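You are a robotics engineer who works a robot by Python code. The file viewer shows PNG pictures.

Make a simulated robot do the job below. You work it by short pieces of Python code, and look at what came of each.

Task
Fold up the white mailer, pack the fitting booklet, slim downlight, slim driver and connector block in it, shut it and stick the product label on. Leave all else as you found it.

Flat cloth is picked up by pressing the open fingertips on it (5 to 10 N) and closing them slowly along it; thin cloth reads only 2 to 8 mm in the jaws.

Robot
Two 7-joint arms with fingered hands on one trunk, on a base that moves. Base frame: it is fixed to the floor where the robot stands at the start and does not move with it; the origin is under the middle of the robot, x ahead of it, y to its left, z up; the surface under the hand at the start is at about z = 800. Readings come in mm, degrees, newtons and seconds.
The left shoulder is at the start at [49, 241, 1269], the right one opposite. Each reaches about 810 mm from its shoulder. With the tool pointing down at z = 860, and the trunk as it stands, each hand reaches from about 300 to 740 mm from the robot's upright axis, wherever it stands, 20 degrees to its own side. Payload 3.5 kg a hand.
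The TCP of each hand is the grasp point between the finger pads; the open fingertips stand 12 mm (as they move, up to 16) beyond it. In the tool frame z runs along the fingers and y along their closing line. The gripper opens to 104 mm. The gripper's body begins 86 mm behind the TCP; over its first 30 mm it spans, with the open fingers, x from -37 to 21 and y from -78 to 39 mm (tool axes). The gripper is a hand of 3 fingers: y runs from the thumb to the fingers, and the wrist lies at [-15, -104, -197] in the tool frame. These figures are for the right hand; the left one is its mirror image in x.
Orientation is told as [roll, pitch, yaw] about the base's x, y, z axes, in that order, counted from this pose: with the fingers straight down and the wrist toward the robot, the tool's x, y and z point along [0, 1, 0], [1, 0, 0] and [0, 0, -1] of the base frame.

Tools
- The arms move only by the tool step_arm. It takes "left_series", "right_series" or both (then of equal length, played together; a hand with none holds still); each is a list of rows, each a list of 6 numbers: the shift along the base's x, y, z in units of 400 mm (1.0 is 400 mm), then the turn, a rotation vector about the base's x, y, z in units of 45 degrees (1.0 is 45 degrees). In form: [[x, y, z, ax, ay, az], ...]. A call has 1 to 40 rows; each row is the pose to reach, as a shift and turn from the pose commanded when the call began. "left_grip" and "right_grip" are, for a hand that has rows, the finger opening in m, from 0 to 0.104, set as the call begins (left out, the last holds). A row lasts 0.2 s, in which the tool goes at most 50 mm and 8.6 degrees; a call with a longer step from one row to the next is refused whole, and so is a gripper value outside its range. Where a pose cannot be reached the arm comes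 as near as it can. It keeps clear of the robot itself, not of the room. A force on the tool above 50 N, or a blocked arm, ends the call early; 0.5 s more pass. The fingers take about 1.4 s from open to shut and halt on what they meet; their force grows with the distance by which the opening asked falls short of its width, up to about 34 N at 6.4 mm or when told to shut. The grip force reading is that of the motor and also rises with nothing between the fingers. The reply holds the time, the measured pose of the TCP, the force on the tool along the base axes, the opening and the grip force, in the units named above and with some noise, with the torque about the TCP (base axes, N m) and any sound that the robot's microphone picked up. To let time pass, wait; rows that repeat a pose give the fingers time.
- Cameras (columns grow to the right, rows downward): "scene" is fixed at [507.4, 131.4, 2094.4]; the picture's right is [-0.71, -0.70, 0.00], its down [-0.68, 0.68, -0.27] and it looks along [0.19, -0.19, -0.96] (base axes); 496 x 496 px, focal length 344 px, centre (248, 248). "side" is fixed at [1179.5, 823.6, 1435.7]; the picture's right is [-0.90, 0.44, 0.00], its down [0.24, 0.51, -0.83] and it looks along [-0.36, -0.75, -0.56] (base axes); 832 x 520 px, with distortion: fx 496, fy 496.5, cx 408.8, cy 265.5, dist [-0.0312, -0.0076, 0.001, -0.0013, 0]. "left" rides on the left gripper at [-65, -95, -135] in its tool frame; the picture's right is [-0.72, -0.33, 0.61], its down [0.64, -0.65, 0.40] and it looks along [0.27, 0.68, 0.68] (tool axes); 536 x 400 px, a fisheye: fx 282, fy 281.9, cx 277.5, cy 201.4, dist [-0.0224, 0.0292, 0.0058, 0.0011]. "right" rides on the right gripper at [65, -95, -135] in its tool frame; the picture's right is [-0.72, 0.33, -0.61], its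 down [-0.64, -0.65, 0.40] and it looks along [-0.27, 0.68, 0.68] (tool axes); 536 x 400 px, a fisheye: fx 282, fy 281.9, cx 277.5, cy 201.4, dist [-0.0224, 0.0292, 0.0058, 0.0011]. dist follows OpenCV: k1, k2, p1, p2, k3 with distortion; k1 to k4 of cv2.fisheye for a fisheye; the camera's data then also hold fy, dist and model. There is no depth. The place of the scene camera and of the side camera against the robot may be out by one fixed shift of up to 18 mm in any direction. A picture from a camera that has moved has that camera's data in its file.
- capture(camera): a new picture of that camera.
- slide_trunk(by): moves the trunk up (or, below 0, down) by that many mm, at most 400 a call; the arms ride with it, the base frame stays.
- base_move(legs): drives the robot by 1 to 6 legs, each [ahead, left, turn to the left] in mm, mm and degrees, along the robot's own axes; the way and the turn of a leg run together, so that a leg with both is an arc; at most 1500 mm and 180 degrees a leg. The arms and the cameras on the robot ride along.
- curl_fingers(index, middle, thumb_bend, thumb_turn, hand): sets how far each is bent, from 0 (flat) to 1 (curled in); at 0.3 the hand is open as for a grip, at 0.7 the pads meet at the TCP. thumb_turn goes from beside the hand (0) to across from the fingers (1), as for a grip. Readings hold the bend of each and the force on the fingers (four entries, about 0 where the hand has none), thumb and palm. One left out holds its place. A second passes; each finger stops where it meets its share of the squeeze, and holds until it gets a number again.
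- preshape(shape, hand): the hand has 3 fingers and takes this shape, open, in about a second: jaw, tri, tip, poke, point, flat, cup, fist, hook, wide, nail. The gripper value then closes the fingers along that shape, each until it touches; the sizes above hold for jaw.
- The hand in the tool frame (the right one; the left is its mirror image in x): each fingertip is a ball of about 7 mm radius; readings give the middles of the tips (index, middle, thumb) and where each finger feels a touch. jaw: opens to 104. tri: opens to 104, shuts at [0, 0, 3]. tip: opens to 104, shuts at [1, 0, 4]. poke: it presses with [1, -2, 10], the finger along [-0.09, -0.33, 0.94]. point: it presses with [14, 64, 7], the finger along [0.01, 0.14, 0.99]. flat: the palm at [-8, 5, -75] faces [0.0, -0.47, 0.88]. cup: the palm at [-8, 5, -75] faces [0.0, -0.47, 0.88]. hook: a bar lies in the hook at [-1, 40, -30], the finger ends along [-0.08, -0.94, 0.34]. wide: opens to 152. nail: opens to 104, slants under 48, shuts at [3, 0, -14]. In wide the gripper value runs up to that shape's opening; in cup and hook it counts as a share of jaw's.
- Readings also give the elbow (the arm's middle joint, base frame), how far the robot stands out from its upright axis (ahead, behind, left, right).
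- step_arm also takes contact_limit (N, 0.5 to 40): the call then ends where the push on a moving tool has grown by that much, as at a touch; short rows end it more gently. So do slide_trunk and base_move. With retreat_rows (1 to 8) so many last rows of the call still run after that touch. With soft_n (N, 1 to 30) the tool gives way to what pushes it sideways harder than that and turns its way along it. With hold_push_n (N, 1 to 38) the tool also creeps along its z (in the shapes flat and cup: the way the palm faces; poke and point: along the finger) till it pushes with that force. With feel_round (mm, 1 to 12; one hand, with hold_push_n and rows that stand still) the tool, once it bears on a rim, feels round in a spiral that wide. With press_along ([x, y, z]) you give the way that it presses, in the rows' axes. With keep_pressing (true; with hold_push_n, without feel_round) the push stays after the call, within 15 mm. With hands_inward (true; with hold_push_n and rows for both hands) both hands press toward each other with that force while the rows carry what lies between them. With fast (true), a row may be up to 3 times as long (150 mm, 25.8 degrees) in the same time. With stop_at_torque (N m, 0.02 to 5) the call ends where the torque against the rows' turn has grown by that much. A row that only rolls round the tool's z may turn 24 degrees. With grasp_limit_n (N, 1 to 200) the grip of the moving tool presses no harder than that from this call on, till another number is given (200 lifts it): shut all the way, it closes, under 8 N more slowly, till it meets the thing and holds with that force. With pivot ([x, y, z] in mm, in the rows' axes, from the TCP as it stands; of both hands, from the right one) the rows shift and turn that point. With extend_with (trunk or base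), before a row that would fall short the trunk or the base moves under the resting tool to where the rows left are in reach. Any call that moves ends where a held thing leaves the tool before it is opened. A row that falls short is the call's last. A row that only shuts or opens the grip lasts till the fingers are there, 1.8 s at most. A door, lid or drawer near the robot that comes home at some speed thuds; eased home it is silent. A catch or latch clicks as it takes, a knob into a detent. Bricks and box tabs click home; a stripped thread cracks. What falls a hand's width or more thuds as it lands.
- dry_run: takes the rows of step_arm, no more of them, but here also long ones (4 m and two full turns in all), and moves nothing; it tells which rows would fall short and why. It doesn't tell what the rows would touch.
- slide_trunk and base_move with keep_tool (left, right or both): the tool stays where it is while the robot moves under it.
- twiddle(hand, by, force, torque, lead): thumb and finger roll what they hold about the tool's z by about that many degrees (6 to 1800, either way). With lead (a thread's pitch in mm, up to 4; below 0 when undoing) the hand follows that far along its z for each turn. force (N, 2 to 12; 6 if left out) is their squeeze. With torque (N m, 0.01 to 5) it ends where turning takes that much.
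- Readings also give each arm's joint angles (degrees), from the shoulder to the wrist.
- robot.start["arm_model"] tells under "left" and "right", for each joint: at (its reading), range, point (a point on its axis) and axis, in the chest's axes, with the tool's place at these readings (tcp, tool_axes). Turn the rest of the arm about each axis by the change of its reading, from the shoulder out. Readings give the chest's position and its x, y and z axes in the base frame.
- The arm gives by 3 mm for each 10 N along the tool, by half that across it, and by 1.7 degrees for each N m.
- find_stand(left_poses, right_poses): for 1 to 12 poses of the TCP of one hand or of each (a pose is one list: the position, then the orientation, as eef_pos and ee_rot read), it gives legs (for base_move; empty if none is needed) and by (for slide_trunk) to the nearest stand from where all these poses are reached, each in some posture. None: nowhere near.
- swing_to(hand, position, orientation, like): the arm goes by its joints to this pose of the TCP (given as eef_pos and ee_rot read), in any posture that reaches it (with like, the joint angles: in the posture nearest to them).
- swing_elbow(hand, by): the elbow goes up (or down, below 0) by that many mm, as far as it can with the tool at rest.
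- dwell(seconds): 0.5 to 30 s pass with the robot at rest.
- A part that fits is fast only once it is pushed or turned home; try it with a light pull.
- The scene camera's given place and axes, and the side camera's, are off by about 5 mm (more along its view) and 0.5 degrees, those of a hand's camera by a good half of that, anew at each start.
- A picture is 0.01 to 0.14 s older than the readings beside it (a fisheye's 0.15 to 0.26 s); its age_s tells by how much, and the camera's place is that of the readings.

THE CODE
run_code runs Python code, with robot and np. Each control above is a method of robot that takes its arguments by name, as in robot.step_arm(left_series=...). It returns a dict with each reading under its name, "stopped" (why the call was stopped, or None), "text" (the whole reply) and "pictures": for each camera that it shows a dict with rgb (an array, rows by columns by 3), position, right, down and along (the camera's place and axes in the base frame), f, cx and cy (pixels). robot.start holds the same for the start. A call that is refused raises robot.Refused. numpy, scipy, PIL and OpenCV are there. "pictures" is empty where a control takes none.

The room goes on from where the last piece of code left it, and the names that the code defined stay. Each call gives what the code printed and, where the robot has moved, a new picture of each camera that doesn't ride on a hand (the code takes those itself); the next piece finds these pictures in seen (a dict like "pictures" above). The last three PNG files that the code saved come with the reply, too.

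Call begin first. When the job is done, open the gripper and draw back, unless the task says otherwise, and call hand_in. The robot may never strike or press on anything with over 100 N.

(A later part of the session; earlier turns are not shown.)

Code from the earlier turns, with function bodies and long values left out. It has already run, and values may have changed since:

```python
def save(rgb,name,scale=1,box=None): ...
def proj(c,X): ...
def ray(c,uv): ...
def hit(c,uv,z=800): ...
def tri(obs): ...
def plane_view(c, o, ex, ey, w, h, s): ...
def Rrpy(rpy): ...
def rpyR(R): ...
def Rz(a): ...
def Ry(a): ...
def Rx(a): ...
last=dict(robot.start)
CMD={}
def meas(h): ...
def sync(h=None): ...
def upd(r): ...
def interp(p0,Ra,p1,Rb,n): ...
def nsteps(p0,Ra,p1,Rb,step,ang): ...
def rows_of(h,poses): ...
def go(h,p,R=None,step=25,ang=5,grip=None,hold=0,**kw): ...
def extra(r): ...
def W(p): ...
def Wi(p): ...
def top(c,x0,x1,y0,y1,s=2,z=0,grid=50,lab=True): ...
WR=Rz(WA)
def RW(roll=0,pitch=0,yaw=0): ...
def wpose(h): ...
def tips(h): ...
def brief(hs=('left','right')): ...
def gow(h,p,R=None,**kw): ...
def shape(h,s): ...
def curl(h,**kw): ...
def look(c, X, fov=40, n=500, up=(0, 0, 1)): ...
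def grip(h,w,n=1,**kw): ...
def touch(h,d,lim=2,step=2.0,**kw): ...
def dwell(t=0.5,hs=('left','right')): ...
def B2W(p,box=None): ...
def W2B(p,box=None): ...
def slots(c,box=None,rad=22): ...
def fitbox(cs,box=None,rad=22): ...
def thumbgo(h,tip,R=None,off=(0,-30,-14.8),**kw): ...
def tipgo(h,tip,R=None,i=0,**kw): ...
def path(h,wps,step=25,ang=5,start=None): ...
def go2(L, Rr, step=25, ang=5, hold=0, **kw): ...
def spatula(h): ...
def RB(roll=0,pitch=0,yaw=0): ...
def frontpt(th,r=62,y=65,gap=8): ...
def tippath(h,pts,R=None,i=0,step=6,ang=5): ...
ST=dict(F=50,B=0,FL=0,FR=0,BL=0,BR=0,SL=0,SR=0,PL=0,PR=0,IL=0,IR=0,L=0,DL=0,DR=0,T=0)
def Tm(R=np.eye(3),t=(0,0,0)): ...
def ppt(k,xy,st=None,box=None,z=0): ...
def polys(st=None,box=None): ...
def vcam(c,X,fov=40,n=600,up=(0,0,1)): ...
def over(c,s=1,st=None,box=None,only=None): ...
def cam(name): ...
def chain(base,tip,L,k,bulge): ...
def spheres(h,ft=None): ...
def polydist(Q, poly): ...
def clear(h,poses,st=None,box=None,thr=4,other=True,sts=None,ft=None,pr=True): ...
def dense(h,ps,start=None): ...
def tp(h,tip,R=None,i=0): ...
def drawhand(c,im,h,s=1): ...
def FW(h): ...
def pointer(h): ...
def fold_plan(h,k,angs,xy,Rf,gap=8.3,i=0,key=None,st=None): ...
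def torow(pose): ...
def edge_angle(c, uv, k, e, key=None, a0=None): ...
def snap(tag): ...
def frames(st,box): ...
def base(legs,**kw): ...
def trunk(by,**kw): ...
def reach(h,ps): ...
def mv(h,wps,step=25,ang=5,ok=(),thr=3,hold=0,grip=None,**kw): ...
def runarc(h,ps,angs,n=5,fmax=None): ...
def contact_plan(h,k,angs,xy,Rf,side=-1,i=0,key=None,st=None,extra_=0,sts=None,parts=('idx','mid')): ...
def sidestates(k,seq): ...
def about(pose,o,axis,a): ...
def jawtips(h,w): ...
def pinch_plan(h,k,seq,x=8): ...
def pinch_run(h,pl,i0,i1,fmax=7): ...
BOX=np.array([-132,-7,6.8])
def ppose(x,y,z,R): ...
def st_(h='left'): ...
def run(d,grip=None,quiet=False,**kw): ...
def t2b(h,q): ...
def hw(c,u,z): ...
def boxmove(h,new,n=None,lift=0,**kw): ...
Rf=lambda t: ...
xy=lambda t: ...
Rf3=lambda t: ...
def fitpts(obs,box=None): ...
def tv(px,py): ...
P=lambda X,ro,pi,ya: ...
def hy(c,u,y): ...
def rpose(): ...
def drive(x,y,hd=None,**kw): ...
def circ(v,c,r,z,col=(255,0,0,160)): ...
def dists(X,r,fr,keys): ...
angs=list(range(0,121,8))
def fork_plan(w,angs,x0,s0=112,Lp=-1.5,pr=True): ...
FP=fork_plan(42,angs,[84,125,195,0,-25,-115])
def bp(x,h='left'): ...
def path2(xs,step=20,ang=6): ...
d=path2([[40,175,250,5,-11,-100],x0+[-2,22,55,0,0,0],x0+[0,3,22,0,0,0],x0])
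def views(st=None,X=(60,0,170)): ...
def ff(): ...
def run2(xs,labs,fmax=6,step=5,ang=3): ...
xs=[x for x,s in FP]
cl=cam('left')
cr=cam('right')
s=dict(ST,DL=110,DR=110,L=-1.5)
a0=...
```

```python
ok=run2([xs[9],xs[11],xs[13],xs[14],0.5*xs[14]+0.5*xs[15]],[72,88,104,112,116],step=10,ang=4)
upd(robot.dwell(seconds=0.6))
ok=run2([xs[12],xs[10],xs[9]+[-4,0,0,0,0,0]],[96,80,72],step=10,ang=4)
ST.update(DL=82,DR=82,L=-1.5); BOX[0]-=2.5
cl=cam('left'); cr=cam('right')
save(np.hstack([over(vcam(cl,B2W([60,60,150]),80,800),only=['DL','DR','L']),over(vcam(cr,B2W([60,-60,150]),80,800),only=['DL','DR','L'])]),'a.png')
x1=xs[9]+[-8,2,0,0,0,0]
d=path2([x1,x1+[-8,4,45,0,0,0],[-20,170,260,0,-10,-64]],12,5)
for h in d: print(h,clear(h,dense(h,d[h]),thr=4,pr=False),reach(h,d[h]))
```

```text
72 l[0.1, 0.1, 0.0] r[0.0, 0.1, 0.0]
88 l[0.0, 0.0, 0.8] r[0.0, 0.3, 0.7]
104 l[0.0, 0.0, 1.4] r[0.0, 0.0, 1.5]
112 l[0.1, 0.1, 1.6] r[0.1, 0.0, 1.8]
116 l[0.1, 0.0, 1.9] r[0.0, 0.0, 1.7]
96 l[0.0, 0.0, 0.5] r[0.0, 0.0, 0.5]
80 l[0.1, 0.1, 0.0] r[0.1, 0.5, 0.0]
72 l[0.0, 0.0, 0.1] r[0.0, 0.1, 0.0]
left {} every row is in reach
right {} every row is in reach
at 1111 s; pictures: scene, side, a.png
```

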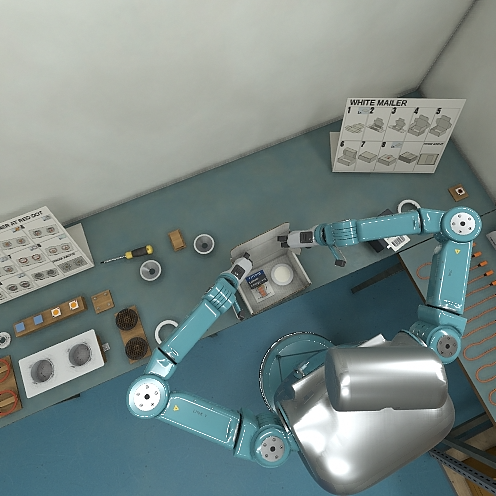

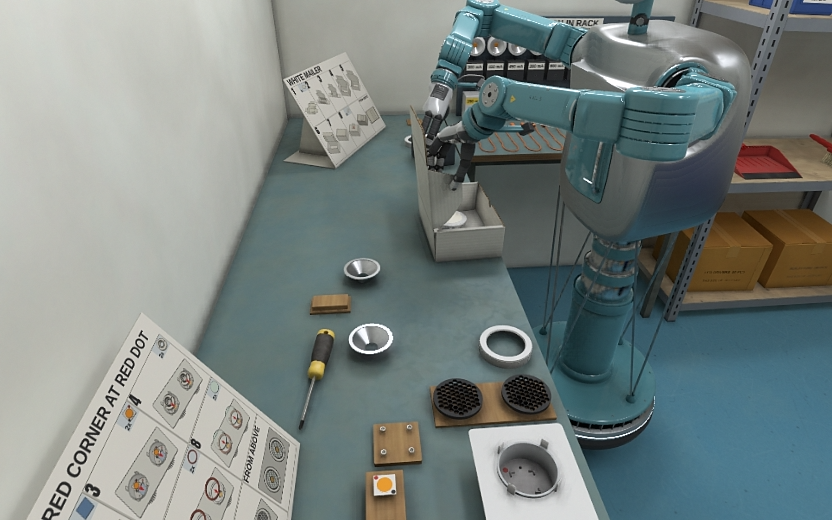

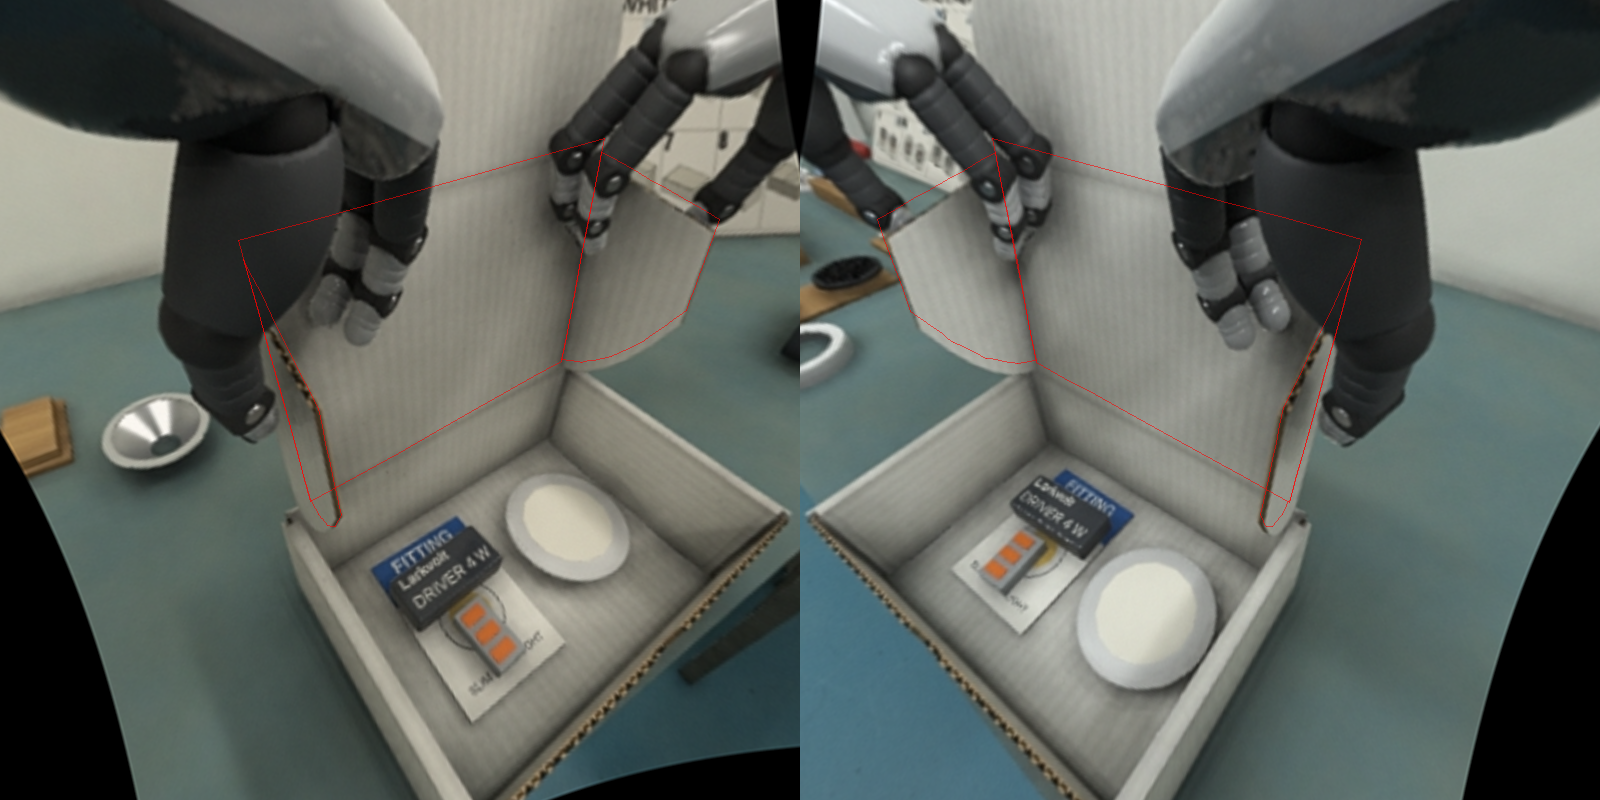

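```python
run(d,quiet=True); base([[-80,0,0]])
d=path2([[-70,150,235,0,-25,-40]],20,6); run({h:d[h]+[d[h][-1]]*2 for h in d})
cl=cam('left'); cr=cam('right')
vl=vcam(cl,B2W([60,-20,150]),80,1000); vr=vcam(cr,B2W([60,20,150]),80,1000)
save(over(vl,only=['L','T','F','floor']),'a.png'); save(over(vr,only=['L','T','F','floor']),'b.png')
```

```text
base [-608.6   56.5    0. ] 4.300000000000001
  left [-163.7, 244.6, 234.7] [-0.1, -24.9, -35.7] F [-0.0, 0.1, -0.3] w 43.2 ff [0.1, 0.0, 0.1, 0.0, 0.0, 0.1] tips [[-145.4, 224.7, 242.8], [-135.4, 237.5, 243.5], [-183.7, 259.5, 220.3]]
  right [-143.0, -57.0, 234.8] [-0.0, -25.1, 43.9] F [0.1, -0.2, -0.7] w 41.2 ff [0.1, 0.0, 0.1, 0.0, 0.0, 0.0] tips [[-127.5, -33.2, 243.1], [-115.6, -46.4, 243.3], [-161.3, -74.9, 219.2]]
at 1117 s; pictures: scene, side, a.png, b.png
```

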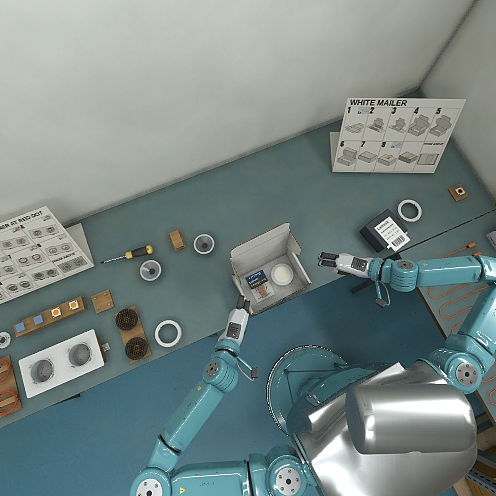

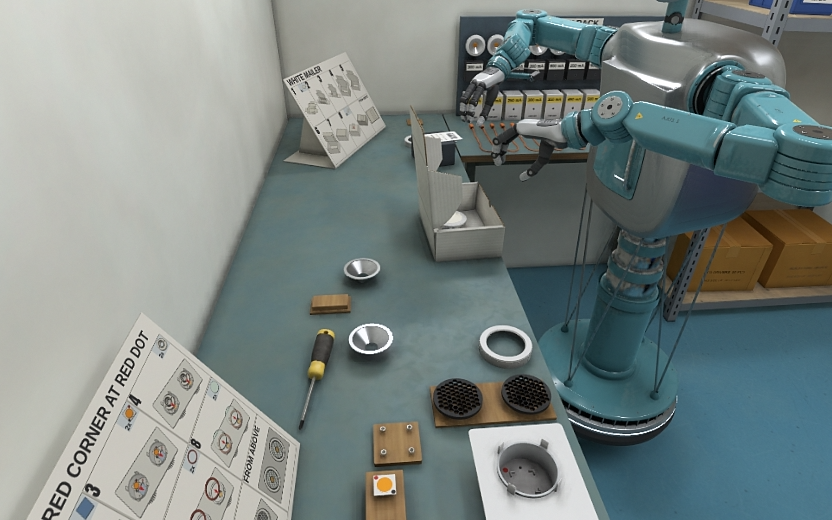

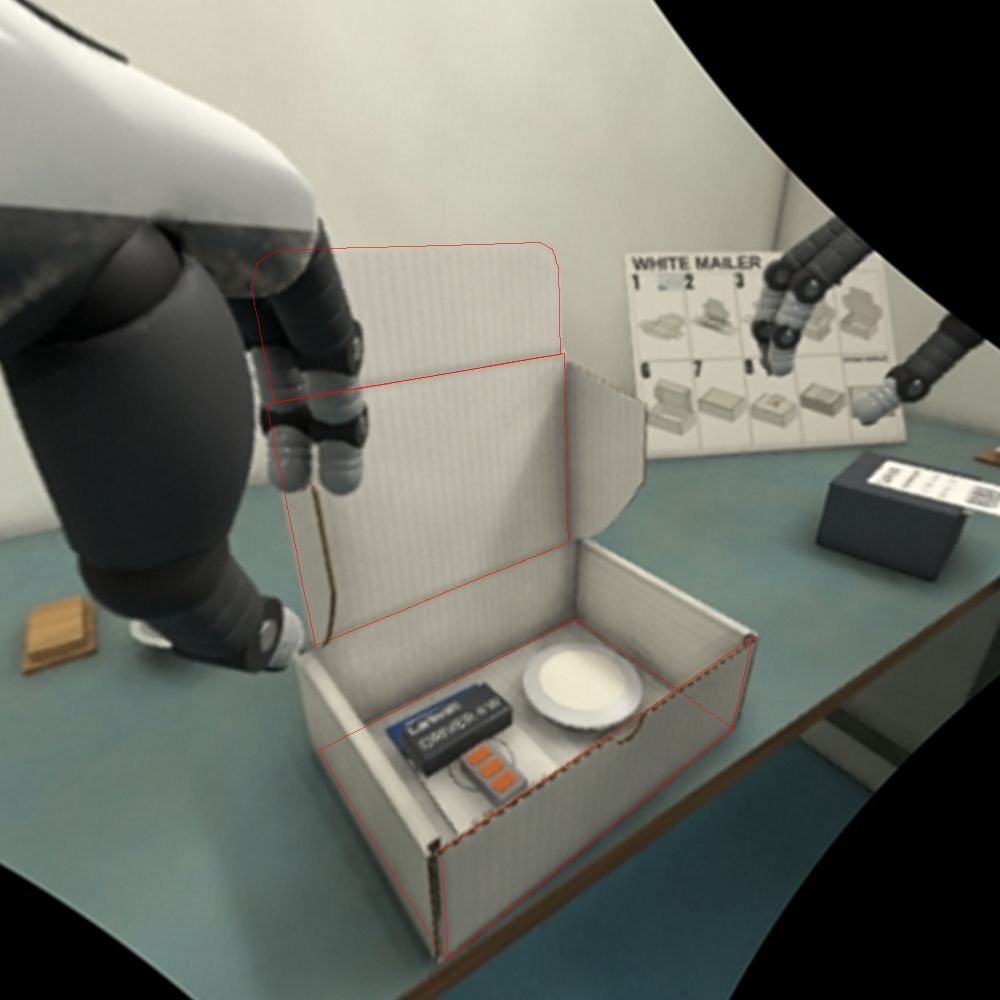

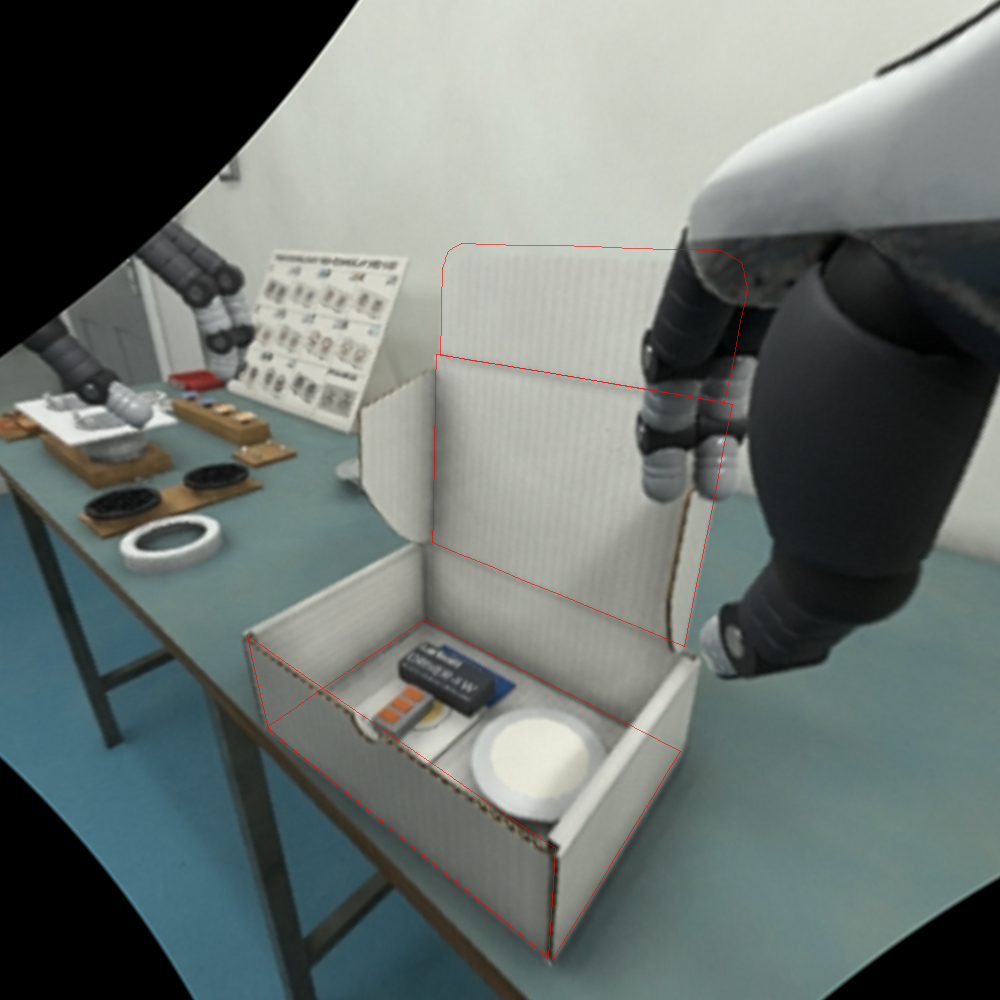

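```python
BOX[0]+=0.5
def tuck_pin(T,lid,lead,by=-50,r0=57):
    s=dict(ST,B=min(88,lid+1),T=T); s['L']=lid-s['B']
    R=RB(0,-(lid-90+T)-lead,0); X=ppt('T',[r0,by],s)
    return (W(X-WR.T@R@np.array([0,-0.5,3.2])),R),s
Ts=[0,4,9,15,22,30,38,46,54,62,70,78,85,92,98]
TP=[tuck_pin(T,np.interp(T,[0,9,30],[84.5,88,90]),np.interp(T,[0,4,9,60,98],[0,7,12,10,-3])) for T in Ts]
print(W2B(Wi(TP[0][0][0])),W2B(Wi(TP[-1][0][0])))
Rl=RB(15,0,-90); pl_=ppose(-42,114,45,Rl)
for (p,s),T in zip(TP,Ts): print(T,clear('right',[p],st=s,thr=12,ft=jawtips('right',3),other=(pl_,Rl),pr=False),clear('left',[(pl_,Rl)],st=s,thr=12,ft=jawtips('left',9),other=False,pr=False).get('DL'))
pre=path('right',[(B2W([40,-60,345]),RB(0,-5,10)),(Wi(TP[0][0][0])+[3,0,45],TP[0][0][1]),(Wi(TP[0][0][0]),TP[0][0][1])],25,6)
print(clear('right',dense('right',pre),thr=6,pr=False),reach('right',pre+[p for p,s in TP]))
```

```text
[103.4250552  -50.         287.94545138] [ 19.72803017 -50.         221.23912131]
0 {'T': (0.5, 'thD', 0)} None
4 {'T': (0.5, 'thD', 0)} None
9 {'T': (0.4, 'thD', 0)} None
15 {'T': (0.4, 'thD', 0)} None
22 {'T': (0.4, 'thD', 0)} None
30 {'T': (0.4, 'thD', 0)} None
38 {'T': (0.4, 'thD', 0)} None
46 {'T': (0.4, 'thD', 0)} None
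54 {'T': (0.4, 'thD', 0)} None
62 {'T': (0.4, 'thD', 0)} None
70 {'T': (0.5, 'thD', 0)} None
78 {'T': (0.5, 'thD', 0)} None
85 {'T': (0.5, 'thD', 0)} None
92 {'T': (0.5, 'thD', 0)} None
98 {'T': (0.5, 'thD', 0)} None
{} every row is in reach
at 1117 s; pictures: scene, side
```

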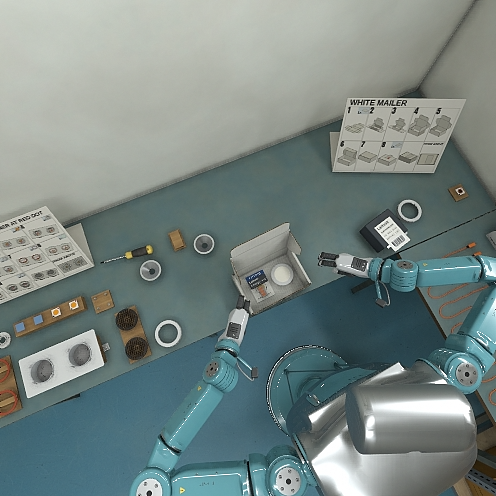

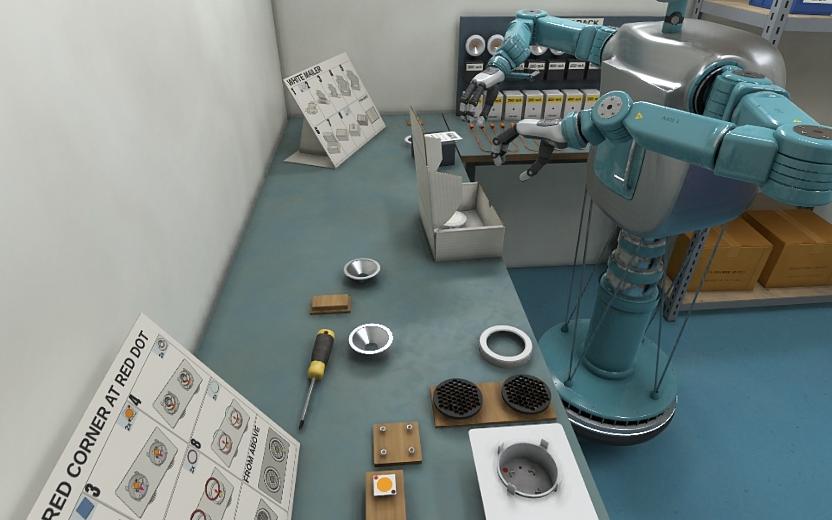

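```python
mv('left',[(Wi(pl_)+[-20,5,85],Rl)],step=25,grip=32,hold=1)
mv('left',[(Wi(pl_),Rl)],step=12,thr=1)
grip('left',16,2); grip('left',0,4,grasp_limit_n=22); st_()
p,R=CMD['left']; go('left',p+[0,0,-1.5],R,quiet=True); st_()
run({'right':pre+[pre[-1]]},grip={'right':36})
cl=cam('left'); cr=cam('right'); cs=cam('side')
save(np.hstack([over(vcam(cr,B2W([100,-50,270]),60,700),only=['L','T']),over(vcam(cs,B2W([30,0,180]),24,700),only=['L','T','SL'])]),'a.png')
```

```text
left [-153.9, 214.9, 133.3] [14.8, 0.1, -86.0] F [0.3, -0.1, -0.7] w 33.6 ff [0.0, 0.0, 0.0, 0.1, 0.0, 0.0] tips [[-156.9, 191.9, 127.9], [-140.7, 193.6, 132.4], [-154.6, 239.1, 131.0]]
  left [-135.0, 209.7, 49.5] [14.9, 0.0, -85.9] F [0.6, -0.5, -0.2] w 33.6 ff [0.0, 0.0, 0.0, 0.1, 0.0, 0.1] tips [[-138.0, 186.6, 44.1], [-121.8, 188.4, 48.7], [-135.8, 233.8, 47.2]]
[-41.8 113.2  49.3] [ 14.9   0.  -86. ] w 3.7 [12.5, 8.6, 0.0, 0.0, 21.0, 0.0] [-0.9 -0.   0.3] [-0.1 -0.2  0. ]
[-41.8 113.   49. ] [ 15.2   0.  -86. ] w 3.7 [12.7, 8.8, 0.0, 0.1, 21.7, 0.0] [-0.6  0.8  4.3] [-0.1 -0.4  0.3]
  right [22.6, 55.6, 286.8] [-0.0, 5.5, 4.0] F [-0.6, 0.5, 0.1] w 35.4 ff [0.0, 0.0, 0.0, 0.0, 0.1, 0.0] tips [[45.5, 63.5, 280.0], [48.0, 45.8, 280.6], [-2.7, 53.5, 285.6]]
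at 1129 s; pictures: scene, side, a.png
```

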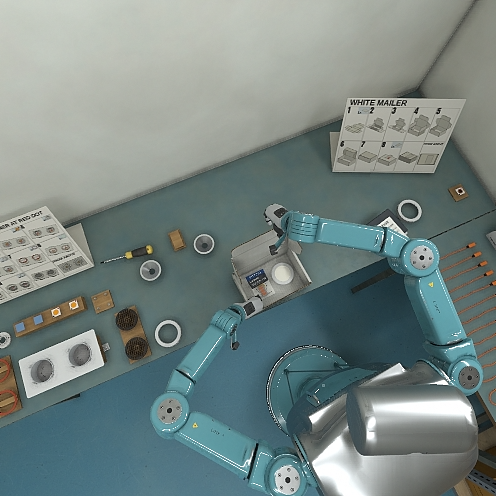

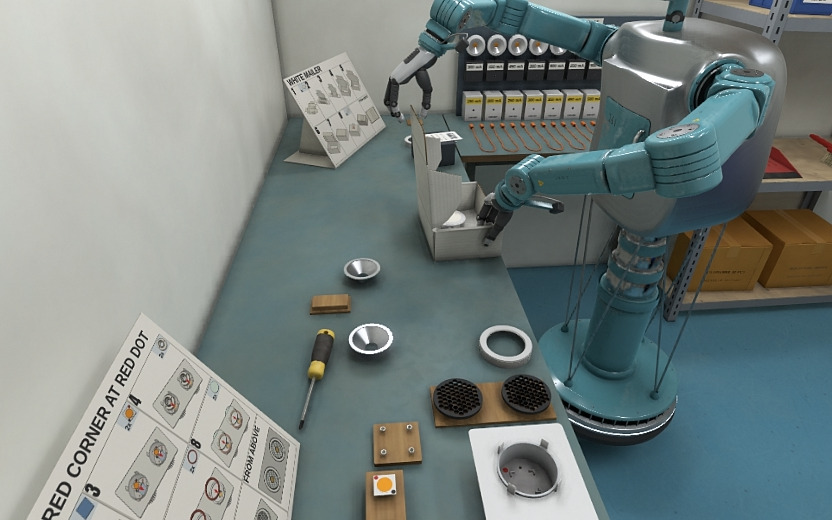

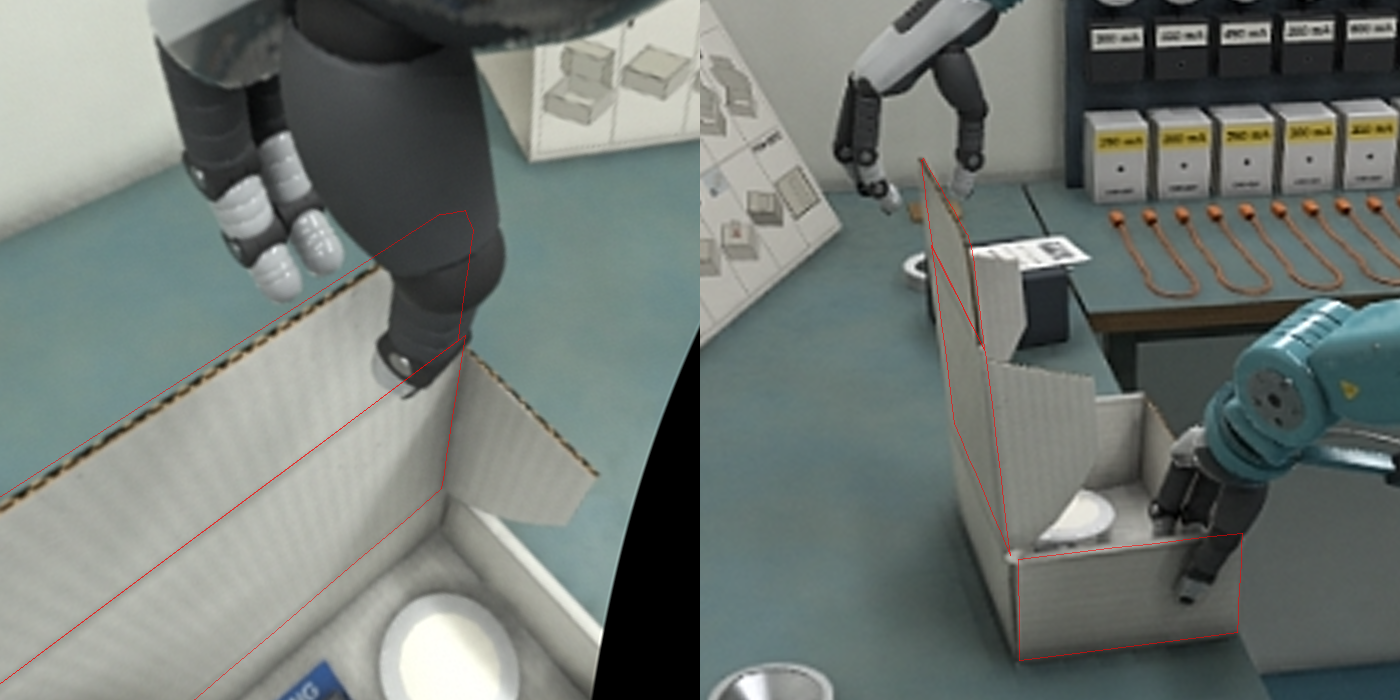

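```python
grip('right',14,2); grip('right',0,4,grasp_limit_n=24); print(last['right_grip_width'],last['right_finger forces'],FW('right'))
def runT(i0,i1):
    for i in range(i0,i1):
        (p,R),s=TP[i]; r=go('right',p,R,step=5,ang=4,quiet=True); print(Ts[i],FW('right'),FW('left'),last['right_grip_width'],last['right_finger forces'][:5])
        if r['stopped'] or np.linalg.norm(FW('right'))>13: print('ABORT'); return i
    return i
i=runT(1,8)
cs=cam('side'); cl=cam('left'); s=TP[i][1]
save(np.hstack([over(vcam(cl,B2W([60,0,190]),80,700),st=s,only=['L','T','DR']),over(vcam(cs,B2W([30,0,180]),24,700),st=s,only=['L','T','SL'])]),'a.png')
```

```text
0.0 [13.2, 9.8, 0.1, 0.0, 23.4, 0.0] [-0.3  1.2 -0.3]
4 [-0.4  0.4 -0.3] [ 0.2 -1.   4.2] 0.0 [14.5, 9.4, 0.0, 0.1, 24.1]
9 [ 0.9 -0.7 -0.5] [0.4 1.  4.2] 0.0 [15.1, 10.4, 0.0, 0.0, 25.5]
15 [ 0.6  0.2 -0.1] [0.9 0.6 4.4] 0.0 [15.7, 9.9, 0.0, 0.1, 25.6]
22 [-0.1 -1.7  0.1] [1.1 0.8 3.6] 0.0 [16.1, 11.4, 0.1, 0.1, 27.5]
30 [-0.9  0.5  3.9] [ 1.5 -0.4  3.6] 0.0 [16.9, 12.1, 0.0, 0.0, 28.6]
38 [-1.7 -0.3  5.6] [ 2.  -0.4  4.1] 0.0 [17.3, 12.9, 0.0, 0.0, 28.6]
46 [-2.7  0.4  9.1] [ 1.5 -0.4  3.1] 0.0 [16.6, 13.9, 0.0, 0.0, 27.6]
at 1140 s; pictures: scene, side, a.png
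```

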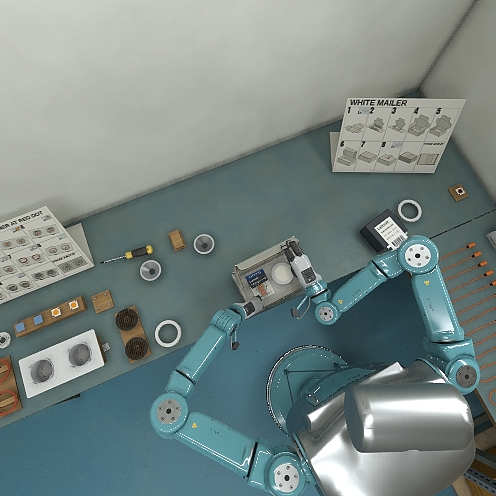

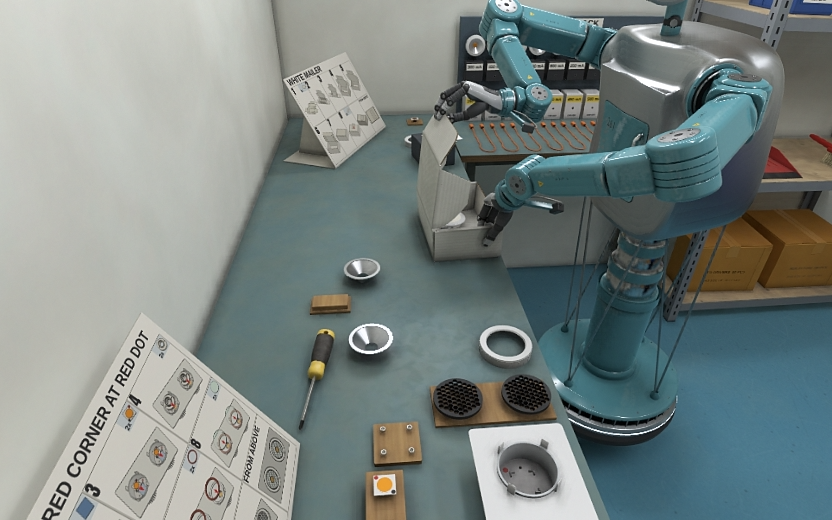

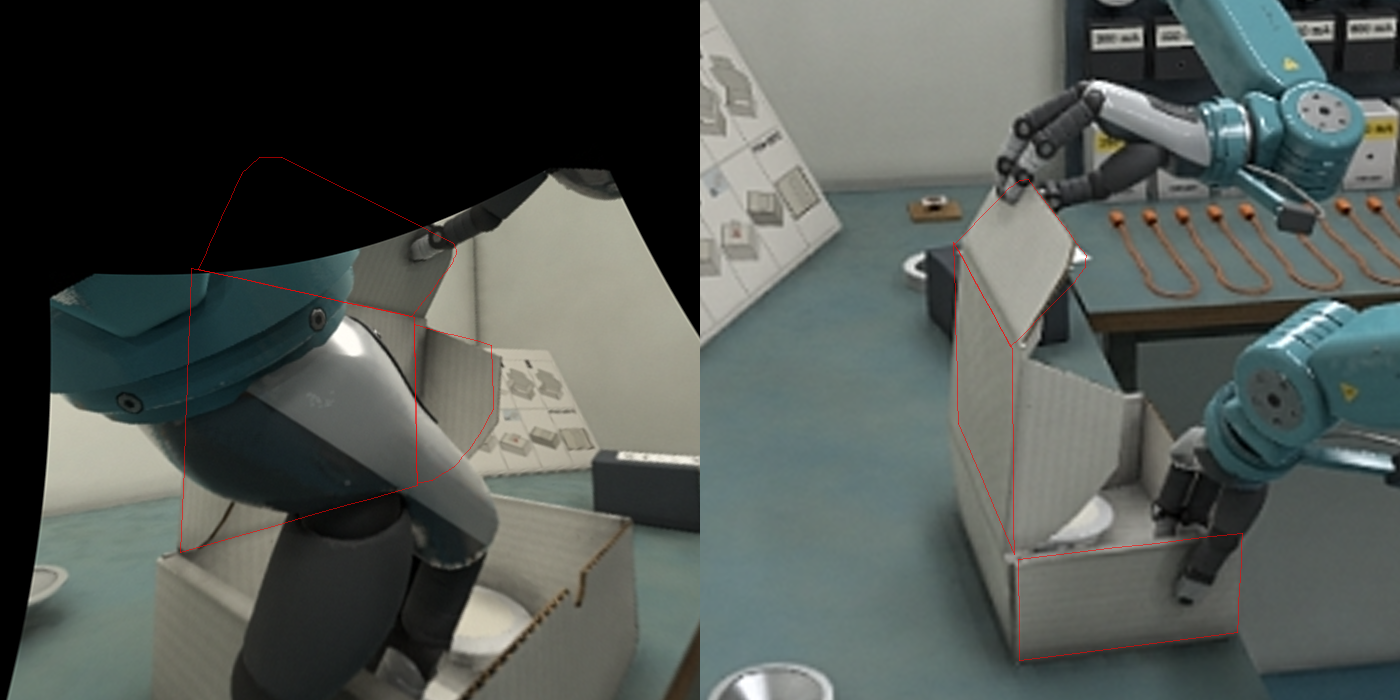

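```python
i=runT(8,len(TP))
cs=cam('side'); cl=cam('left'); cc=cam('scene'); s=TP[i][1]
save(np.hstack([over(vcam(cc,B2W([20,0,130]),22,700,(1,0,0)),st=s,only=['L','T','SL','SR','F']),over(vcam(cs,B2W([30,0,180]),24,700),st=s,only=['L','T','SL'])]),'a.png')
```

```text
54 [-1.1 -1.   6.7] [0.8 0.5 4.1] 0.0 [16.1, 12.6, 0.1, 0.0, 24.8]
62 [-0.6 -0.8  5.4] [0.6 0.  3.4] 0.0 [15.2, 12.9, 0.1, 0.0, 24.7]
70 [-1.8  0.9  4.2] [ 0.7 -0.9  3.5] 0.0 [14.5, 12.2, 0.1, 0.0, 22.8]
78 [ 0.2 -1.6  3.9] [1.3 0.5 4.1] 0.0 [14.1, 11.7, 0.0, 0.0, 22.1]
85 [-0.7 -2.9  4.2] [0.8 1.1 4.4] 0.0 [16.6, 10.7, 0.1, 0.1, 23.5]
92 [-1.2 -1.8  3.4] [0.2 1.1 4.3] 0.0 [14.9, 11.6, 0.1, 0.1, 22.8]
98 [-0.6 -1.7  3.2] [0.4 0.9 4.6] 0.0 [12.4, 12.7, 0.1, 0.0, 21.2]
at 1147 s; pictures: scene, side, a.png
```

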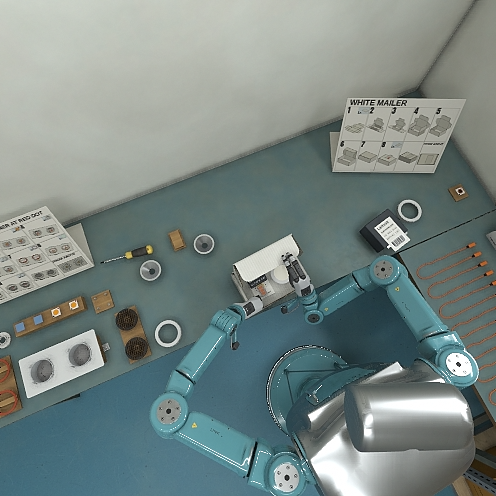

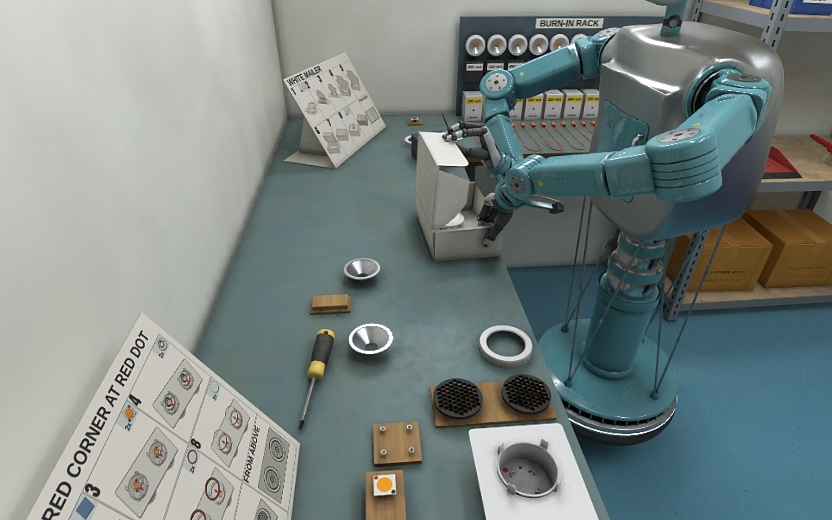

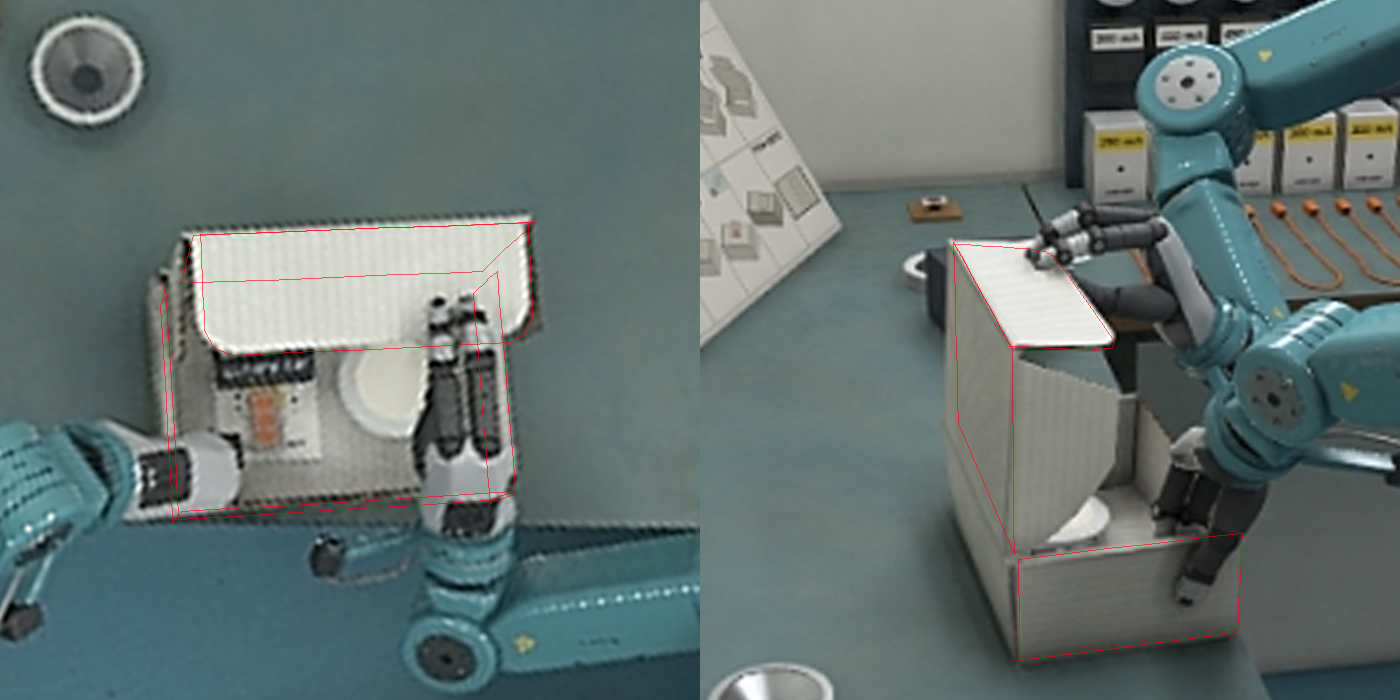

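```python
for T,lid in ((88,89.5),(78,89),(68,88)):
    (p,R),s=tuck_pin(T,lid,0); go('right',p,R,step=6,ang=5,quiet=True); print(T,FW('right'),FW('left'))
grip('right',20,2); grip('right',40,2); sync('right')
p,R=CMD['right']; go('right',p-R[:,2]*45,R,step=10,quiet=True)
ST.update(B=86,L=1,T=66)
mv('right',[(B2W([-55,-120,265]),RB(0,-35,30))],step=20,hold=1)
grip('left',20,2); grip('left',36,2); sync('left'); p,R=CMD['left']; go('left',p-R[:,2]*70,R,step=12,quiet=True)
mv('left',[(B2W([-70,190,170]),RB(0,-20,-55))],step=20,hold=2)
cl=cam('left'); cr=cam('right'); cs=cam('side')
vl=vcam(cl,B2W([30,-20,130]),80,900); vr=vcam(cr,B2W([30,20,130]),80,900)
save(np.hstack([over(vl,only=['L','T','F','floor','DR']),over(vr,only=['L','T','F','floor','DL'])]),'a.png')
save(over(vcam(cs,B2W([30,0,150]),24,700)),'b.png')
```

```text
88 [-0.5  1.5  2. ] [-0.5 -0.9  4.7]
78 [-0.3  1.8  1.3] [ 0.3 -0.7  3.6]
68 [0.  2.7 0.7] [ 0.5 -0.7  3.5]
Traceback (most recent call last):
  File "code160", line 6, in <module>
    mv('right',[(B2W([-55,-120,265]),RB(0,-35,30))],step=20,hold=1)
    ~~^^^^^^^^^^^^^^^^^^^^^^^^^^^^^^^^^^^^^^^^^^^^^^^^^^^^^^^^^^^^^
  File "code55", line 11, in mv
    if not t.startswith('every'): raise Exception(t)
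                                  ^^^^^^^^^^^^^^^^^^
Exception: right hand would fall short: row 5, 6, 7, 8, 9, 10 (row 5: joint 4 at its end (1 is at the shoulder); short by 4.0 mm and 1.0 degrees; the last pose is in reach with the trunk moved by 50.0 mm; with extend_with the robot looks for a place from which the rows are in reach)
at 1154 s; pictures: scene, side
```

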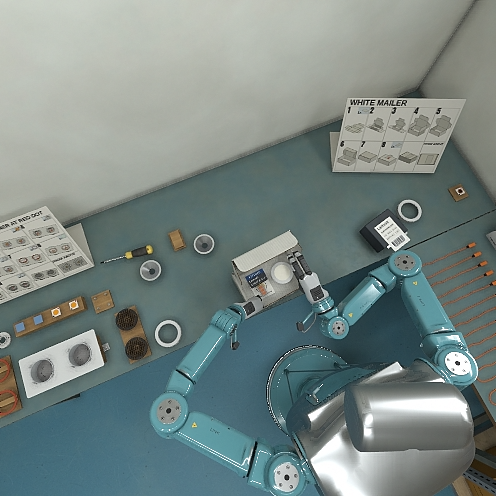

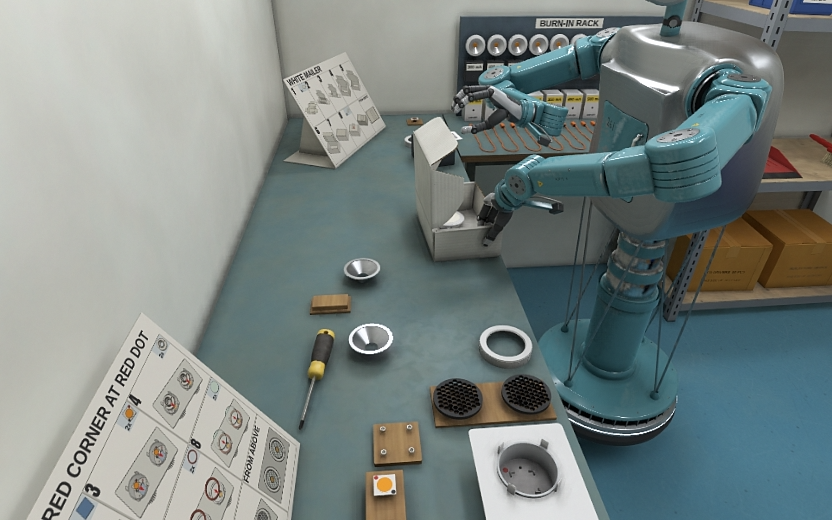

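```python
mv('right',[(B2W([-20,-110,290]),RB(0,-25,25))],step=20,hold=1)
grip('left',20,2); grip('left',36,2); sync('left'); p,R=CMD['left']; go('left',p-R[:,2]*70,R,step=12,quiet=True)
mv('left',[(B2W([-60,190,170]),RB(0,-20,-60))],step=20,hold=2)
cl=cam('left'); cr=cam('right'); cs=cam('side')
vl=vcam(cl,B2W([30,-20,130]),80,900); vr=vcam(cr,B2W([30,20,130]),80,900)
save(np.hstack([over(vl,only=['L','T','F','floor','DR']),over(vr,only=['L','T','F','floor','DL'])]),'a.png')
save(over(vcam(cs,B2W([30,0,150]),24,700)),'b.png')
```

```text
right [-97.2, -11.3, 290.4] [0.3, -25.0, 28.8] F [0.2, 0.4, -0.4] w 38.3 ff [0.1, 0.0, 0.1, 0.0, 0.1, 0.0] tips [[-77.3, 6.1, 297.5], [-68.8, -8.1, 297.5], [-118.2, -23.2, 275.6]]
  left [-156.4, 281.5, 170.4] [-0.0, -19.9, -55.7] F [1.5, -0.0, 0.4] w 35.0 ff [0.0, 0.0, 0.0, 0.0, 0.0, 0.0] tips [[-148.0, 257.0, 175.1], [-132.6, 267.1, 174.4], [-168.6, 300.7, 157.9]]
at 1163 s; pictures: scene, side, a.png, b.png
```

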